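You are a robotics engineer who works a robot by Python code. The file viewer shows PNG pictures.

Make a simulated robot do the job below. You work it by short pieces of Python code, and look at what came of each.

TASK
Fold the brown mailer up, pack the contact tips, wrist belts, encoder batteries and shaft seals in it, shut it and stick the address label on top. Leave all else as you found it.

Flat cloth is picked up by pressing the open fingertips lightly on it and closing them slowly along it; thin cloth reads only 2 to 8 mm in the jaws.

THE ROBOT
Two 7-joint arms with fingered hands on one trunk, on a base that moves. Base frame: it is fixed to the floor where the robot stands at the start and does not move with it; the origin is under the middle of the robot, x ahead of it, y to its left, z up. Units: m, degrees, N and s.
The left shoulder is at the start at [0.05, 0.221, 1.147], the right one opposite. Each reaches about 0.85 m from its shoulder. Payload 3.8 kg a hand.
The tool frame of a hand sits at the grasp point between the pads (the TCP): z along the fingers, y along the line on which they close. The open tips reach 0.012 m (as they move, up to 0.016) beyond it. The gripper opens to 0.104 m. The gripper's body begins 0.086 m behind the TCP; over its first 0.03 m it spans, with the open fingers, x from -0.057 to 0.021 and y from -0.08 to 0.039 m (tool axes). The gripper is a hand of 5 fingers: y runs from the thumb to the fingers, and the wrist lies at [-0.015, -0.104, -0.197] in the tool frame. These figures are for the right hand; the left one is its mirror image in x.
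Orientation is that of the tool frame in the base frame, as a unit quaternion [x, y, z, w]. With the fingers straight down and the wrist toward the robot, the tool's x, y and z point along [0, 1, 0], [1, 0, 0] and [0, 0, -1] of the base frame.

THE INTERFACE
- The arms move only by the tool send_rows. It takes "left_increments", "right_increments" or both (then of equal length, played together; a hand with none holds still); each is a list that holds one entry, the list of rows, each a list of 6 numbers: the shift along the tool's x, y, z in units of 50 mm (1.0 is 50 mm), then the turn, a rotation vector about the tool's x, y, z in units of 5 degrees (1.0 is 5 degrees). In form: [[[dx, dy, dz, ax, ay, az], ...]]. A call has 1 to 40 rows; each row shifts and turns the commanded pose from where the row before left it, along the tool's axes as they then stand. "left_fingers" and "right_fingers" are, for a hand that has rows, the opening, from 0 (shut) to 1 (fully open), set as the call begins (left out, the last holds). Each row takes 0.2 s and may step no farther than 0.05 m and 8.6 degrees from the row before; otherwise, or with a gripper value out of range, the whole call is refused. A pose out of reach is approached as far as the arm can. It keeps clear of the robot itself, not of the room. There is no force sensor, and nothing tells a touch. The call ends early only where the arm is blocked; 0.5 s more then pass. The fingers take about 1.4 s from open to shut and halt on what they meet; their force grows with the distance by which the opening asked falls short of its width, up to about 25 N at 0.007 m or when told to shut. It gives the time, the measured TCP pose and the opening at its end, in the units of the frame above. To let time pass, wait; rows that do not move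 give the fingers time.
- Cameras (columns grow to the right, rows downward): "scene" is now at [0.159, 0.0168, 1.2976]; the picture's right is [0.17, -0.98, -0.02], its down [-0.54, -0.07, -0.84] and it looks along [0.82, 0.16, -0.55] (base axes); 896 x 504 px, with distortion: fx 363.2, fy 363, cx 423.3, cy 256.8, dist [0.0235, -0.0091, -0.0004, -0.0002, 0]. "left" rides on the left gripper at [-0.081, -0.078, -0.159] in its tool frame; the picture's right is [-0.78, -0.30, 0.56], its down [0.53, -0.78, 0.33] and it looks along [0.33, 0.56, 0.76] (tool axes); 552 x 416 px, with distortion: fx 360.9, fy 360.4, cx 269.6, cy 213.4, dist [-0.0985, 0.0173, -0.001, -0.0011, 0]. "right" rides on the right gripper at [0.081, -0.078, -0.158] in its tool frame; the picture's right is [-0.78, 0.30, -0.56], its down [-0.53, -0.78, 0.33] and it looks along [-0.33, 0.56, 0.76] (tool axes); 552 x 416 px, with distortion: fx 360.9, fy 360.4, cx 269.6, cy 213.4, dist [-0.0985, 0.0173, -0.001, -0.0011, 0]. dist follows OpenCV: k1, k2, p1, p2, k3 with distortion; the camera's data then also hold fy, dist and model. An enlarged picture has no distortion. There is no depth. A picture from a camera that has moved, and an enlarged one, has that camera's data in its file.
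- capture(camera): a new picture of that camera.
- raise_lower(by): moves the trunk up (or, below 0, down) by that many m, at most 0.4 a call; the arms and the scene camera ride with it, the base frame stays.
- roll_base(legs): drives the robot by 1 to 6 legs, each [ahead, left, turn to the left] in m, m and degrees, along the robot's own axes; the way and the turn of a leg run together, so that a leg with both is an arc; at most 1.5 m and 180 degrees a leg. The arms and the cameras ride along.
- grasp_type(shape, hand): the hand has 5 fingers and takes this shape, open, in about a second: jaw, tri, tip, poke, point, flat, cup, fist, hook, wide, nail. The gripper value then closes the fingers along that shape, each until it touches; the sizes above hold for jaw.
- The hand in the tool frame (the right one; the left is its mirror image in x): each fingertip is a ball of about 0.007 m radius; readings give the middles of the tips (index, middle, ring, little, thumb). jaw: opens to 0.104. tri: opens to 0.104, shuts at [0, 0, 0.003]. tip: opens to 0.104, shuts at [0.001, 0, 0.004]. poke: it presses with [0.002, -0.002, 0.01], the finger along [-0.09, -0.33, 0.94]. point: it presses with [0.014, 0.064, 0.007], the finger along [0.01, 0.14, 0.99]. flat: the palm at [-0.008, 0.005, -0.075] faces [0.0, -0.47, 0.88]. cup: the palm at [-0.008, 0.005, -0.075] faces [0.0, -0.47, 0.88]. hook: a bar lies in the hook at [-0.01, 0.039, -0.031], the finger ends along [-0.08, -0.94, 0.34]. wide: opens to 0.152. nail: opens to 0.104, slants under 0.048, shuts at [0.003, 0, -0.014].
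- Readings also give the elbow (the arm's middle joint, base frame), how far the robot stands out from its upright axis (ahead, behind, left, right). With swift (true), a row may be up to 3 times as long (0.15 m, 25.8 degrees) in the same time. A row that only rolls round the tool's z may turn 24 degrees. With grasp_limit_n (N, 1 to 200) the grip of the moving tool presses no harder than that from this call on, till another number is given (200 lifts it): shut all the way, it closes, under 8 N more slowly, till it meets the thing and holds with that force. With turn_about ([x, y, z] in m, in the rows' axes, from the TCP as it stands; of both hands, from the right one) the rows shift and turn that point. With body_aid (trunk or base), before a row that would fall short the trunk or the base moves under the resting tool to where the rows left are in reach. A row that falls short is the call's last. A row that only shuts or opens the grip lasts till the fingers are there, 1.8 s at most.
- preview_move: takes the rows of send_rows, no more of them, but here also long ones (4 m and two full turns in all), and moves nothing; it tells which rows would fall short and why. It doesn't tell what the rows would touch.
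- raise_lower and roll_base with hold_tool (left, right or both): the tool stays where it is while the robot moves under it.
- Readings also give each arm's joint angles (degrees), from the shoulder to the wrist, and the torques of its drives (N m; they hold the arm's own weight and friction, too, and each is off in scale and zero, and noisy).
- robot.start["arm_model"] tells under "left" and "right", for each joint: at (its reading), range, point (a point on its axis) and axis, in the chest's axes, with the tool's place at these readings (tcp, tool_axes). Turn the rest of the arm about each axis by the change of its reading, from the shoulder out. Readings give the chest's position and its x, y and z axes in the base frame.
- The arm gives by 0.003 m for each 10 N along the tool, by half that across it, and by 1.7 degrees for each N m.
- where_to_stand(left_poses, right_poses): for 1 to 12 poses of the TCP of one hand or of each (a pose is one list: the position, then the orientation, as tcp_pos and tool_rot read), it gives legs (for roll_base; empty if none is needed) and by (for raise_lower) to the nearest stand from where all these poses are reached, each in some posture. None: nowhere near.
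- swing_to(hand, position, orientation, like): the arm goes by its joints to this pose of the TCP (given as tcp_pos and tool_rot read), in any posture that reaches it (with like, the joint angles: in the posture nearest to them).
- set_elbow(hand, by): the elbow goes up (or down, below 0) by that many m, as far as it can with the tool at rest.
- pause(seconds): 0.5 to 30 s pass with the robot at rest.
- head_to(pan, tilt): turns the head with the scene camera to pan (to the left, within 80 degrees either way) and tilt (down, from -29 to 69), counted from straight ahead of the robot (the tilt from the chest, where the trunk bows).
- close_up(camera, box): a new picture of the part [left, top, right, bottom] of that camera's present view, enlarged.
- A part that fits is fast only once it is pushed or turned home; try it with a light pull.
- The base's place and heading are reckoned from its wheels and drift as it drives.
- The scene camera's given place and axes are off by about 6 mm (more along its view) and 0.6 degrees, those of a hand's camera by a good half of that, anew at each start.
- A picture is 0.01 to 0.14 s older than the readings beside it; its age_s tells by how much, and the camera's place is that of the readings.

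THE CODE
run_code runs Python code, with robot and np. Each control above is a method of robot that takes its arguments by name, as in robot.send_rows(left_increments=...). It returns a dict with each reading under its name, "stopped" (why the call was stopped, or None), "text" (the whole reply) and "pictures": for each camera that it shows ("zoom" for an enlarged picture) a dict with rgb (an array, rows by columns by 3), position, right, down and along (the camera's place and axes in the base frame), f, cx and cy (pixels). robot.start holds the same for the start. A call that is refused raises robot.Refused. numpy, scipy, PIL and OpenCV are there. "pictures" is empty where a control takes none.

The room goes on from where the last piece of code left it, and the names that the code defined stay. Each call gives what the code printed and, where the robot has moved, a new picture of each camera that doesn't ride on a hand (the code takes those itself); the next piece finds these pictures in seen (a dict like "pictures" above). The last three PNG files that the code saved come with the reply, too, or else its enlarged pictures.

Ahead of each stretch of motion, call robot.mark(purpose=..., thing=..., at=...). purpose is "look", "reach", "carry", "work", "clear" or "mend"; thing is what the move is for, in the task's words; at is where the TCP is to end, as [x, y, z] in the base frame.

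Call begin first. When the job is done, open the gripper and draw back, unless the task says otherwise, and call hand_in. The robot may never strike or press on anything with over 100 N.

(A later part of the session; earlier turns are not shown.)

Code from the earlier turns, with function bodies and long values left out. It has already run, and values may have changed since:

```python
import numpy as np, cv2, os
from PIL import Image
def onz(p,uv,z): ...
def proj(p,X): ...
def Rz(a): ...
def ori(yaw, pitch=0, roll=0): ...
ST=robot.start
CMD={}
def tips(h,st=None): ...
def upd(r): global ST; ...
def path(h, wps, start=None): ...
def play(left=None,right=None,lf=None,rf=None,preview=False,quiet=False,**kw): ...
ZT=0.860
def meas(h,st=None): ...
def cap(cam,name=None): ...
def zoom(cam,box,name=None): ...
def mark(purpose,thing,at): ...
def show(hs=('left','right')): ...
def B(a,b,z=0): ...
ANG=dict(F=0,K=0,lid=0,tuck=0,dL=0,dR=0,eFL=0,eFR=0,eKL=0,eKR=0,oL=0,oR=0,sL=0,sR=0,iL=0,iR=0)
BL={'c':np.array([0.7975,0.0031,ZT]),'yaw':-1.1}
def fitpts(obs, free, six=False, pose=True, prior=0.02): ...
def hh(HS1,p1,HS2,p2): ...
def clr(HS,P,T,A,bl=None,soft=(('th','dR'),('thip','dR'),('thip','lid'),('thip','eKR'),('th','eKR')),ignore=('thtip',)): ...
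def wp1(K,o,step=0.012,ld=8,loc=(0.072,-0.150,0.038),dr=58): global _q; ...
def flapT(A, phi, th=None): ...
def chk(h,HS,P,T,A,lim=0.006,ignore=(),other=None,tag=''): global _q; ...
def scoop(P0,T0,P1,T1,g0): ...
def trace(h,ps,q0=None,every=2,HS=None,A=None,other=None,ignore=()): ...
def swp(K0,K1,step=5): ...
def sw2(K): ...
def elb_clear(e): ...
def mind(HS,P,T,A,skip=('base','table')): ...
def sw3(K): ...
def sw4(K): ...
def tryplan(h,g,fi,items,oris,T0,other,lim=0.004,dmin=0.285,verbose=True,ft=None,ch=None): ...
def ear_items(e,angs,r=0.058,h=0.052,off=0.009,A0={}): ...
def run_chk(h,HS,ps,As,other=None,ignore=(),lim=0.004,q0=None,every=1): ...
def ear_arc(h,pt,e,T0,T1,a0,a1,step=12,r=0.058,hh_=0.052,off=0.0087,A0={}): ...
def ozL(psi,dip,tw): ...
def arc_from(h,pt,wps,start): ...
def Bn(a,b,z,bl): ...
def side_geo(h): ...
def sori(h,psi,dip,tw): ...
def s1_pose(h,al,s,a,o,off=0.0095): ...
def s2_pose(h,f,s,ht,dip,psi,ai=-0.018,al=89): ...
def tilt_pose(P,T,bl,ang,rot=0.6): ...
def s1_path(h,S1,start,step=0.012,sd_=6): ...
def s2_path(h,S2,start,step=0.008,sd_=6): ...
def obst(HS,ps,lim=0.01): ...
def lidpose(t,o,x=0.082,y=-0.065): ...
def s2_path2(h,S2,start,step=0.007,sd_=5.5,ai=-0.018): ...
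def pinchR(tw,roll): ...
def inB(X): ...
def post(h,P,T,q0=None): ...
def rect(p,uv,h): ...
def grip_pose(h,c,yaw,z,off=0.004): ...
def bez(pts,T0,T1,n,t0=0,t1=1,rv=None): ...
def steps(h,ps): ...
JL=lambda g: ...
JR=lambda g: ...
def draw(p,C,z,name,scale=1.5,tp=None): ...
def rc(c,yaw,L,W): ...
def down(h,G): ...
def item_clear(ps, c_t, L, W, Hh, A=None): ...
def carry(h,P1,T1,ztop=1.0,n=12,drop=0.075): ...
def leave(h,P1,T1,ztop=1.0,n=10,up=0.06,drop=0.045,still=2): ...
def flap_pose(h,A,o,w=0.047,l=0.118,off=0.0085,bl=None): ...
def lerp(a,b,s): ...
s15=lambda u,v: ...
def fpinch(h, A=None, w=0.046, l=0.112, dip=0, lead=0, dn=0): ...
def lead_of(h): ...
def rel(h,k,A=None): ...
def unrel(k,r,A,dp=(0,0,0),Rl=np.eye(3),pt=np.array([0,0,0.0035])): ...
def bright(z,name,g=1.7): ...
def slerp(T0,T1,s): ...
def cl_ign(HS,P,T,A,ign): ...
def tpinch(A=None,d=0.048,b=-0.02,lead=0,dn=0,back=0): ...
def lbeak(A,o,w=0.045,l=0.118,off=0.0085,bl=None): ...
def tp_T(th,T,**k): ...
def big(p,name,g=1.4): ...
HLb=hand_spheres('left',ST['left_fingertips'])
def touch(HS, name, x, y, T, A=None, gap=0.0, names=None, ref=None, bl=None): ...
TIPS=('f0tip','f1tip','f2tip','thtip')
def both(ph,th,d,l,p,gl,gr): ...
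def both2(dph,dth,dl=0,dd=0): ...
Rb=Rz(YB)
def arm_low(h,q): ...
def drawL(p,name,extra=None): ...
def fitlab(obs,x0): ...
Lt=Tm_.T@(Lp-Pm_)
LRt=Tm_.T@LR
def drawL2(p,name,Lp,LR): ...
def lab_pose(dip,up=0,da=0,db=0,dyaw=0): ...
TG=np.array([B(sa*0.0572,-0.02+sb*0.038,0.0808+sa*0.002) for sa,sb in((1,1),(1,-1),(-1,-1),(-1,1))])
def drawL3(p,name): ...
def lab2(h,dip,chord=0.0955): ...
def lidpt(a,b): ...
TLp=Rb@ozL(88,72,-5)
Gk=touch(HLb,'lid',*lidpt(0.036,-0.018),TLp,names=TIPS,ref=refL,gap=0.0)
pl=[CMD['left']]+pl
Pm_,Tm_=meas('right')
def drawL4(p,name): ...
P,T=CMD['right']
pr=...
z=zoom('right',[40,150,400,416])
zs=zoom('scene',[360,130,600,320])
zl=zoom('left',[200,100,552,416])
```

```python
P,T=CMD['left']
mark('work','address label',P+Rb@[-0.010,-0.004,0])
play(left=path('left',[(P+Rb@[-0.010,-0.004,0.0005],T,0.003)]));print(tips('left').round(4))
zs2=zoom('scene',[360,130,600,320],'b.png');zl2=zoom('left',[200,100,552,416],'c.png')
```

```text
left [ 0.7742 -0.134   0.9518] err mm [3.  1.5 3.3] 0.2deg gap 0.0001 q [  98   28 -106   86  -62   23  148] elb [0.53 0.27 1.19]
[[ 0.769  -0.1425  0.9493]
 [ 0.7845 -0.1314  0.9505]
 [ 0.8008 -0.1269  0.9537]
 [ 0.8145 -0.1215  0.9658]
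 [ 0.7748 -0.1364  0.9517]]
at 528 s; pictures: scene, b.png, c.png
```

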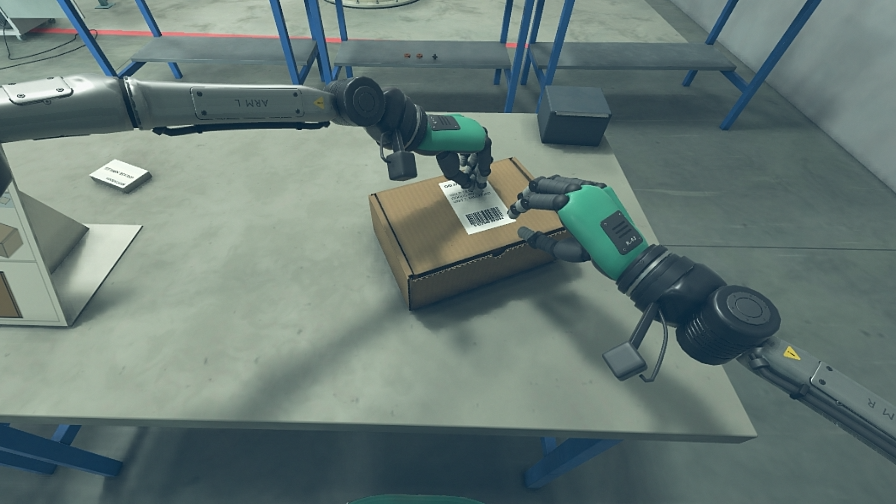

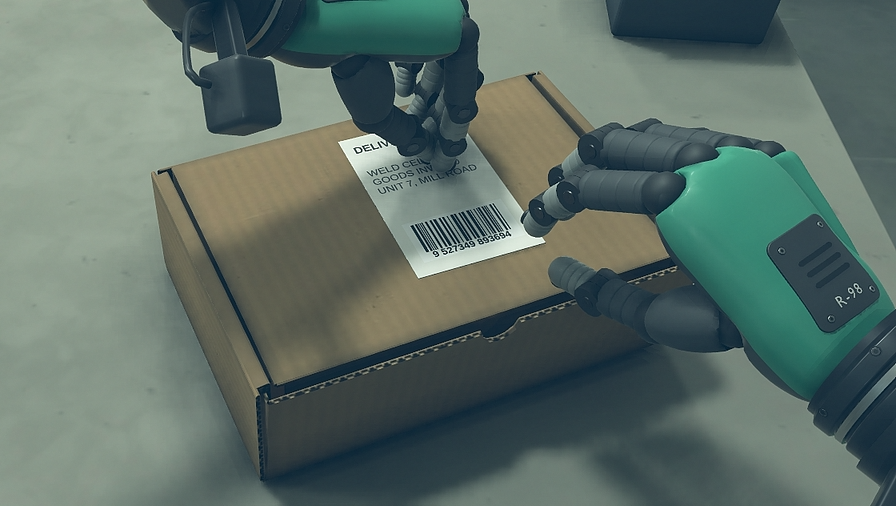

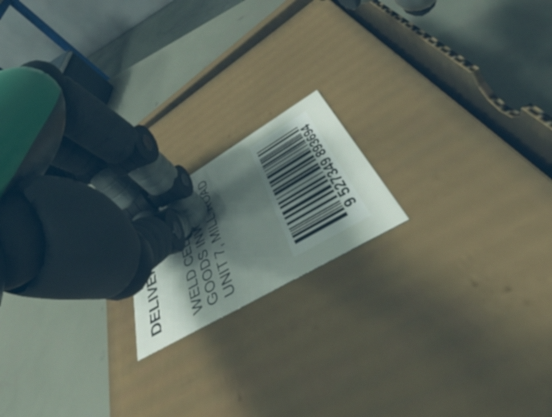

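```python
P,T=CMD['left'];ti=np.array(ST['left_fingertips'][0]);x0=inB(P+T@ti);print(x0.round(4))
Lc=np.array([0.0095,-0.016,0]);Rl=Rz(-2.7)
def lp(u,v):
    x=Lc+Rl@[u,v,0];x[2]=x0[2]+(x[0]-x0[0])*np.tan(np.radians(2.0));return B(*x)-T@ti
wps=[(lp(-0.046,0.0),T,0.012),(lp(-0.046,-0.027),T,0.010),(lp(0.046,-0.027),T,0.014),(lp(0.046,0.027),T,0.012),(lp(-0.046,0.027),T,0.014)]
pl=[CMD['left']]*2+path('left',wps)
P0,T0=CMD['right'];PRend=np.array([0.70,-0.41,1.04])
pr=bez([P0,P0+[-0.005,-0.05,0.04],PRend],T0,ori(15,52),8)
print(steps('left',pl),steps('right',pr),len(pl),min(hh(HLb,pl[i],JR(0.06),pr[min(i,len(pr)-1)])[2] for i in range(len(pl))))
run_chk('left',HLb,pl,[None]*len(pl),ignore=TIPS,lim=0.002);run_chk('right',JR(0.02),pr,[None]*len(pr),lim=0.008)
mark('work','address label',pl[-1][0])
k=2+len(path('left',wps[:2]))
play(left=pl[:k],right=pr[:k]);print(tips('left')[0].round(4))
zs2=zoom('scene',[360,130,600,320],'b.png');zl2=zoom('left',[100,100,552,416],'c.png')
```

```text
[ 0.0197 -0.025   0.086 ]
(np.float64(0.013), np.float64(0.0)) (np.float64(0.043), np.float64(2.8)) 29 66
28 [ 0.706 -0.122  0.947] [ 112.   31. -123.  104.  -70.    9.  166.] e 0.000 elb [0.52 0.29 1.24] {}  card 0.275
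7 [ 0.7  -0.41  1.04] [-49.  61.  43. 128. -32.  -1. 100.] e 0.000 elb [ 0.17 -0.55  1.1 ] {}  
left [ 0.7268 -0.1725  0.9496] err mm [2.1 0.1 3.1] 0.1deg gap 0.0001 q [ 111   21 -122   94  -61    9  162] elb [0.54 0.24 1.25]
right [ 0.6991 -0.4107  1.0404] err mm [-0.9 -0.7  0.4] 0.4deg gap 0.0154 q [-48  61  42 128 -33   0 100] elb [ 0.17 -0.54  1.09]
[ 0.7216 -0.181   0.947 ]
at 531 s; pictures: scene, b.png, c.png
```

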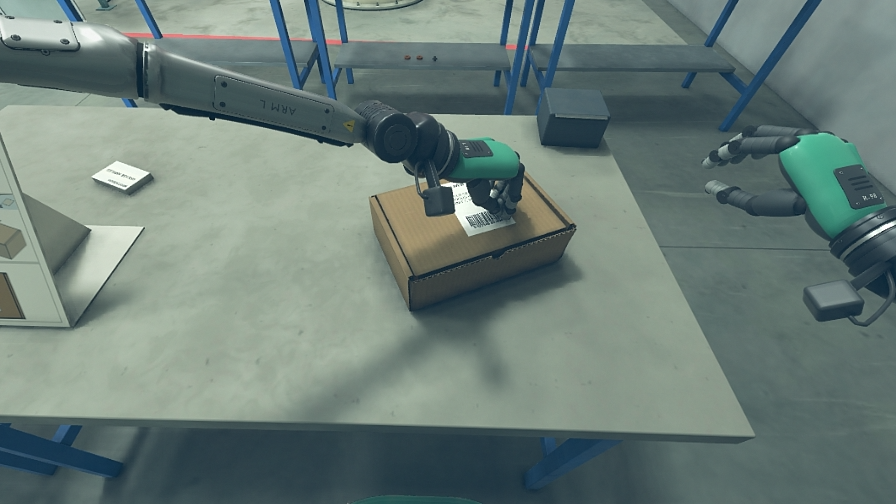

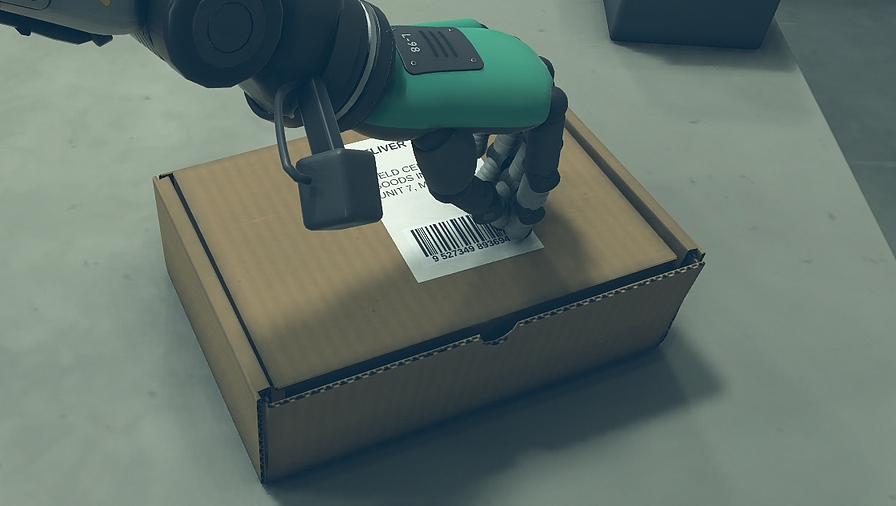

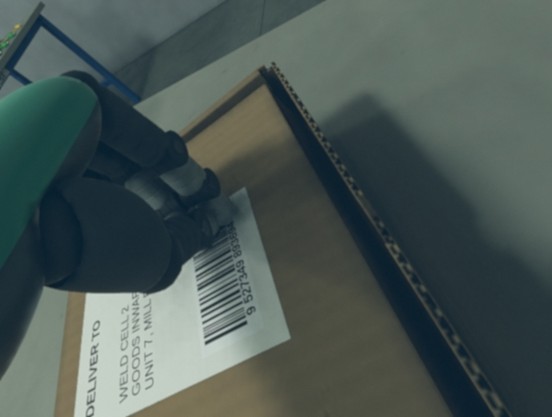

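```python
play(left=pl[k:]);print(tips('left')[0].round(4))
P,T=CMD['left'];PLend=np.array([0.74,0.12,1.06])
pu=path('left',[(P+[0,0,0.012],T,0.012),(P+[0,0.003,0.035],T,0.024)])
pu+=bez([pu[-1][0],pu[-1][0]+[0,0.04,0.07],PLend],T,ozL(35,55,10),9)
print(steps('left',pu));run_chk('left',JL(0.1),pu[1:],[None]*len(pu),lim=0.005)
mark('clear','address label',PLend)
play(left=pu[:2],quiet=True)
play(left=pu[2:],right=[CMD['right']],lf=1,rf=1)
zs2=zoom('scene',[350,135,600,320],'a.png');cl=cap('left');cr=cap('right');big(cl,'b.png',1.1);big(cr,'c.png',1.1)
```

```text
left [ 0.7099 -0.1204  0.9526] err mm [4.1 1.7 6. ] 0.6deg gap 0.0001 q [ 113   31 -124  103  -63    8  160] elb [0.51 0.29 1.25]
[ 0.7048 -0.1289  0.9501]
(np.float64(0.043), np.float64(5.2))
9 [0.74 0.12 1.06] [ 145.   77. -147.  128.   22.  -17.   81.] e 0.000 elb [0.33 0.44 1.23] {}  card 0.243
left [0.7412 0.1214 1.0584] err mm [ 1.2  1.4 -1.6] 0.3deg gap 0.1007 q [ 146   77 -148  128   25  -17   78] elb [0.33 0.44 1.23]
right [ 0.7002 -0.4111  1.0396] err mm [ 0.2 -1.1 -0.4] 0.4deg gap 0.097 q [-49  61  44 128 -32  -1 101] elb [ 0.17 -0.55  1.1 ]
at 541 s; pictures: scene, a.png, b.png, c.png
```

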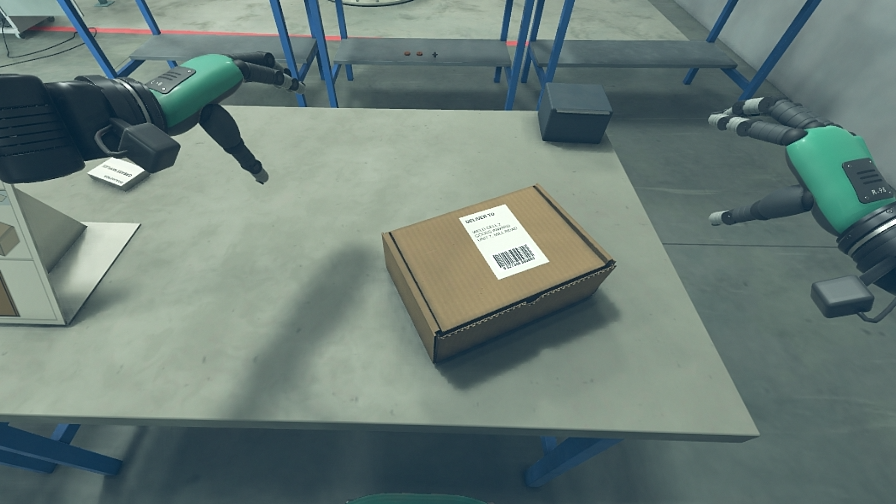

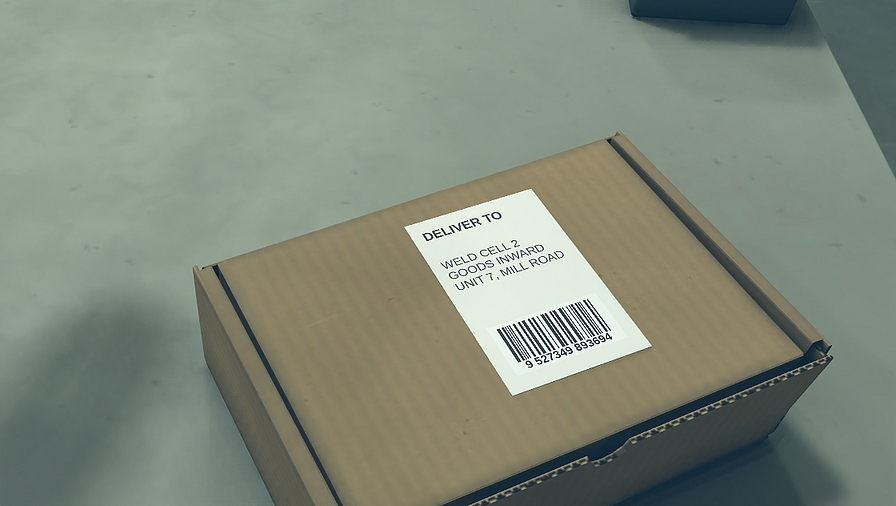

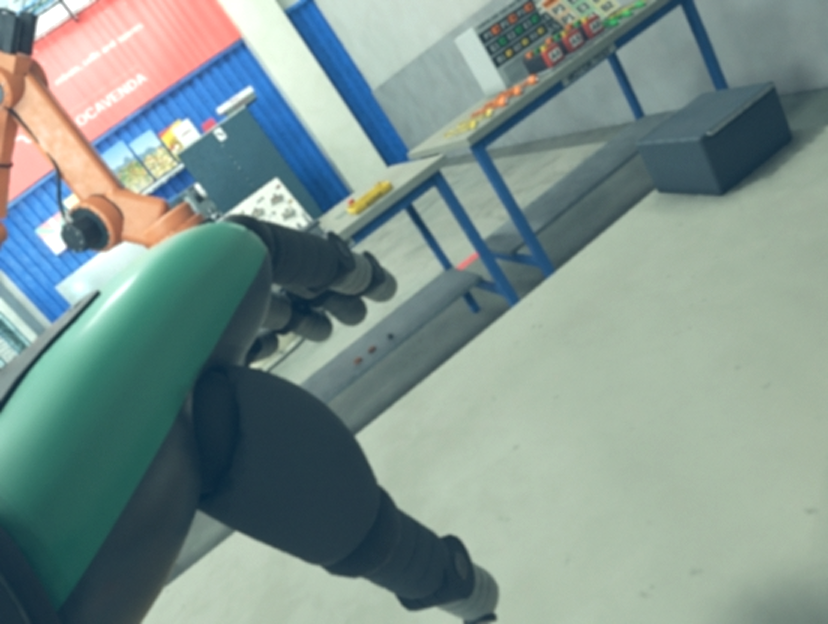

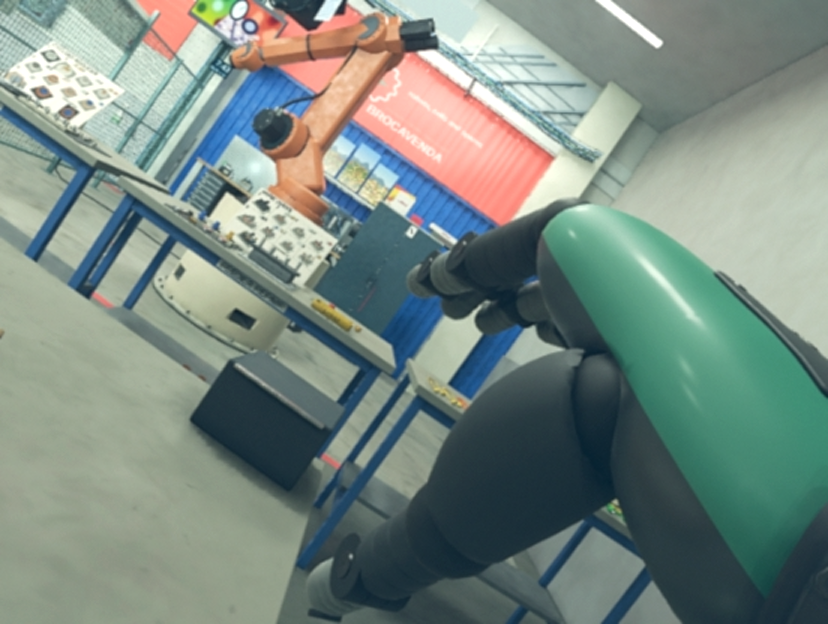

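```python
za=zoom('scene',[360,170,640,375])
upd(robot.pause(seconds=3))
zb=zoom('scene',[360,170,640,375],'a.png')
d=np.abs(za['rgb'].astype(float)-zb['rgb']).mean(2);print('change',d.mean().round(2),(d>40).sum())
z2=zoom('scene',[440,195,570,290],'b.png');z3=zoom('scene',[400,270,540,370],'c.png')
```

```text
change 0.84 0
at 548 s; pictures: scene, a.png, b.png, c.png
```

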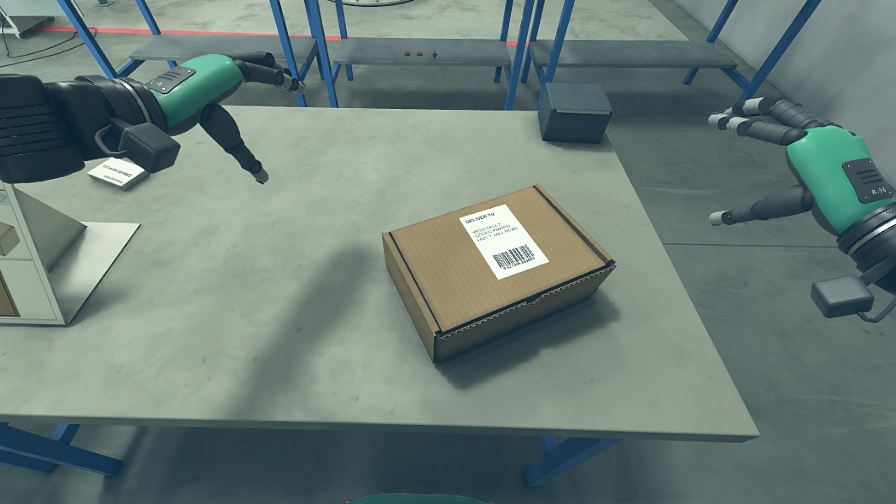

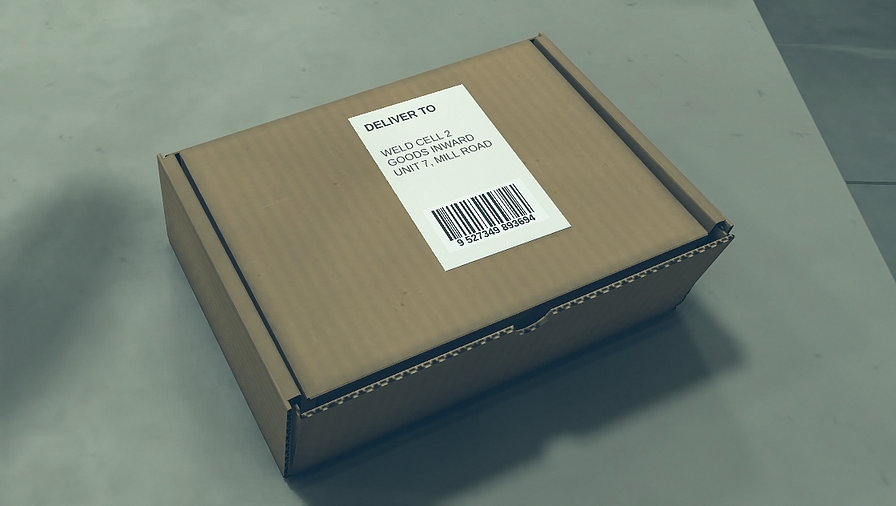

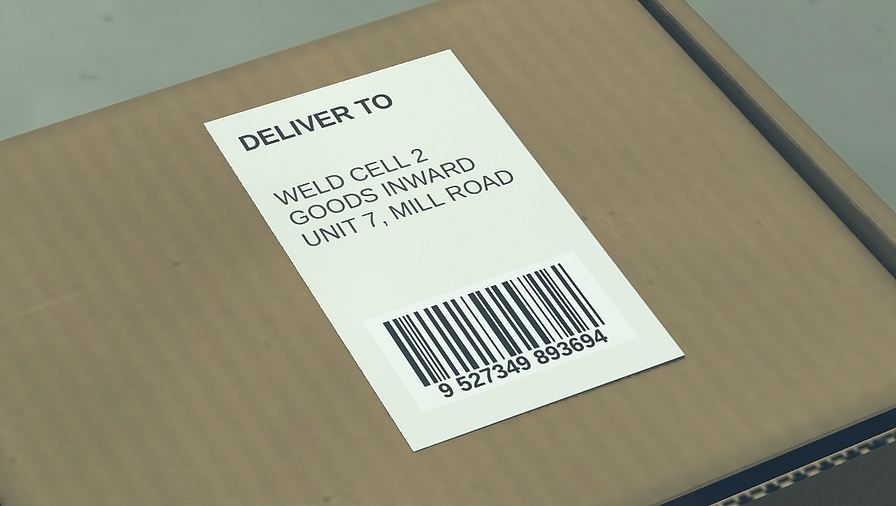

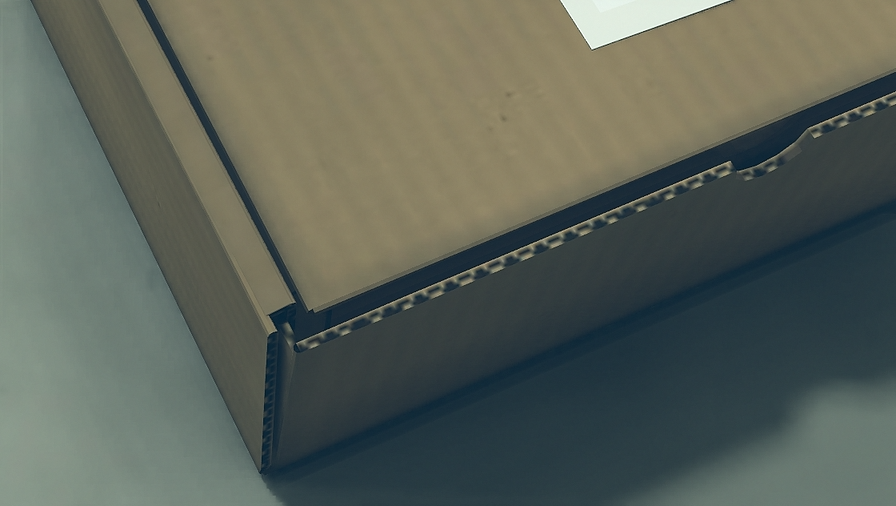

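```python
Hm=cv2.getPerspectiveTransform(np.float32([(178,153),(530,39),(708,232),(306,399)]),np.float32([(0.082,0.118),(0.082,-0.118),(-0.082,-0.118),(-0.082,0.118)]))
Lq=cv2.perspectiveTransform(np.float32([[(348,119),(463,84),(571,227),(446,270)]]),Hm)[0];print(Lq.round(4),Lq.mean(0).round(4),'yaw',np.degrees(np.arctan2(*((Lq[0]+Lq[1]-Lq[2]-Lq[3])[::-1]))).round(1))
obs=[(zb,'F',0.0785,-0.1257,(299,416),0),(zb,'F',0.0785,0.1257,(733,236),0),(zb,'F',0.0785,-0.0113,(514,327),0),(zb,'F',0.0785,0.0113,(552,311),0),
(zb,'base',-0.0855,0.1295,(284,475),-0.0015),(zb,'base',-0.0855,-0.1295,(676,308),-0.0015),(zb,'base',0.0855,0.1295,(167,241),-0.0015),
(zb,'lid',0.164,0.118,(306,399),-0.0015),(zb,'lid',0.164,-0.118,(708,232),-0.0015),(zb,'lid',0,0.118,(178,153),-0.0015),(zb,'lid',0,-0.118,(530,39),-0.0015)]
BL['c']=np.array([0.665,-0.165,ZT]);BL['yaw']=25
fitpts(obs,['F','K','lid']);print('lid tilt',round(ANG['lid']+ANG['K']-90,1))
```

```text
[[ 0.0669  0.0186]
 [ 0.0647 -0.058 ]
 [-0.0499 -0.0534]
 [-0.0467  0.0215]] [ 0.0087 -0.0178] yaw -1.9
c [ 0.6602 -0.158   0.86  ] ypr [25.4  0.  -0.1] {'F': 85.0, 'K': 93.0, 'lid': 89.0} res [1.5 1.3 1.3 0.8 3.5 1.5 1.1 2.  0.8 2.2 0.5]
lid tilt 92.0
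at 548 s; pictures: none, as the robot has not moved
```

Request:
hand_in()

```text
Handed in.
```

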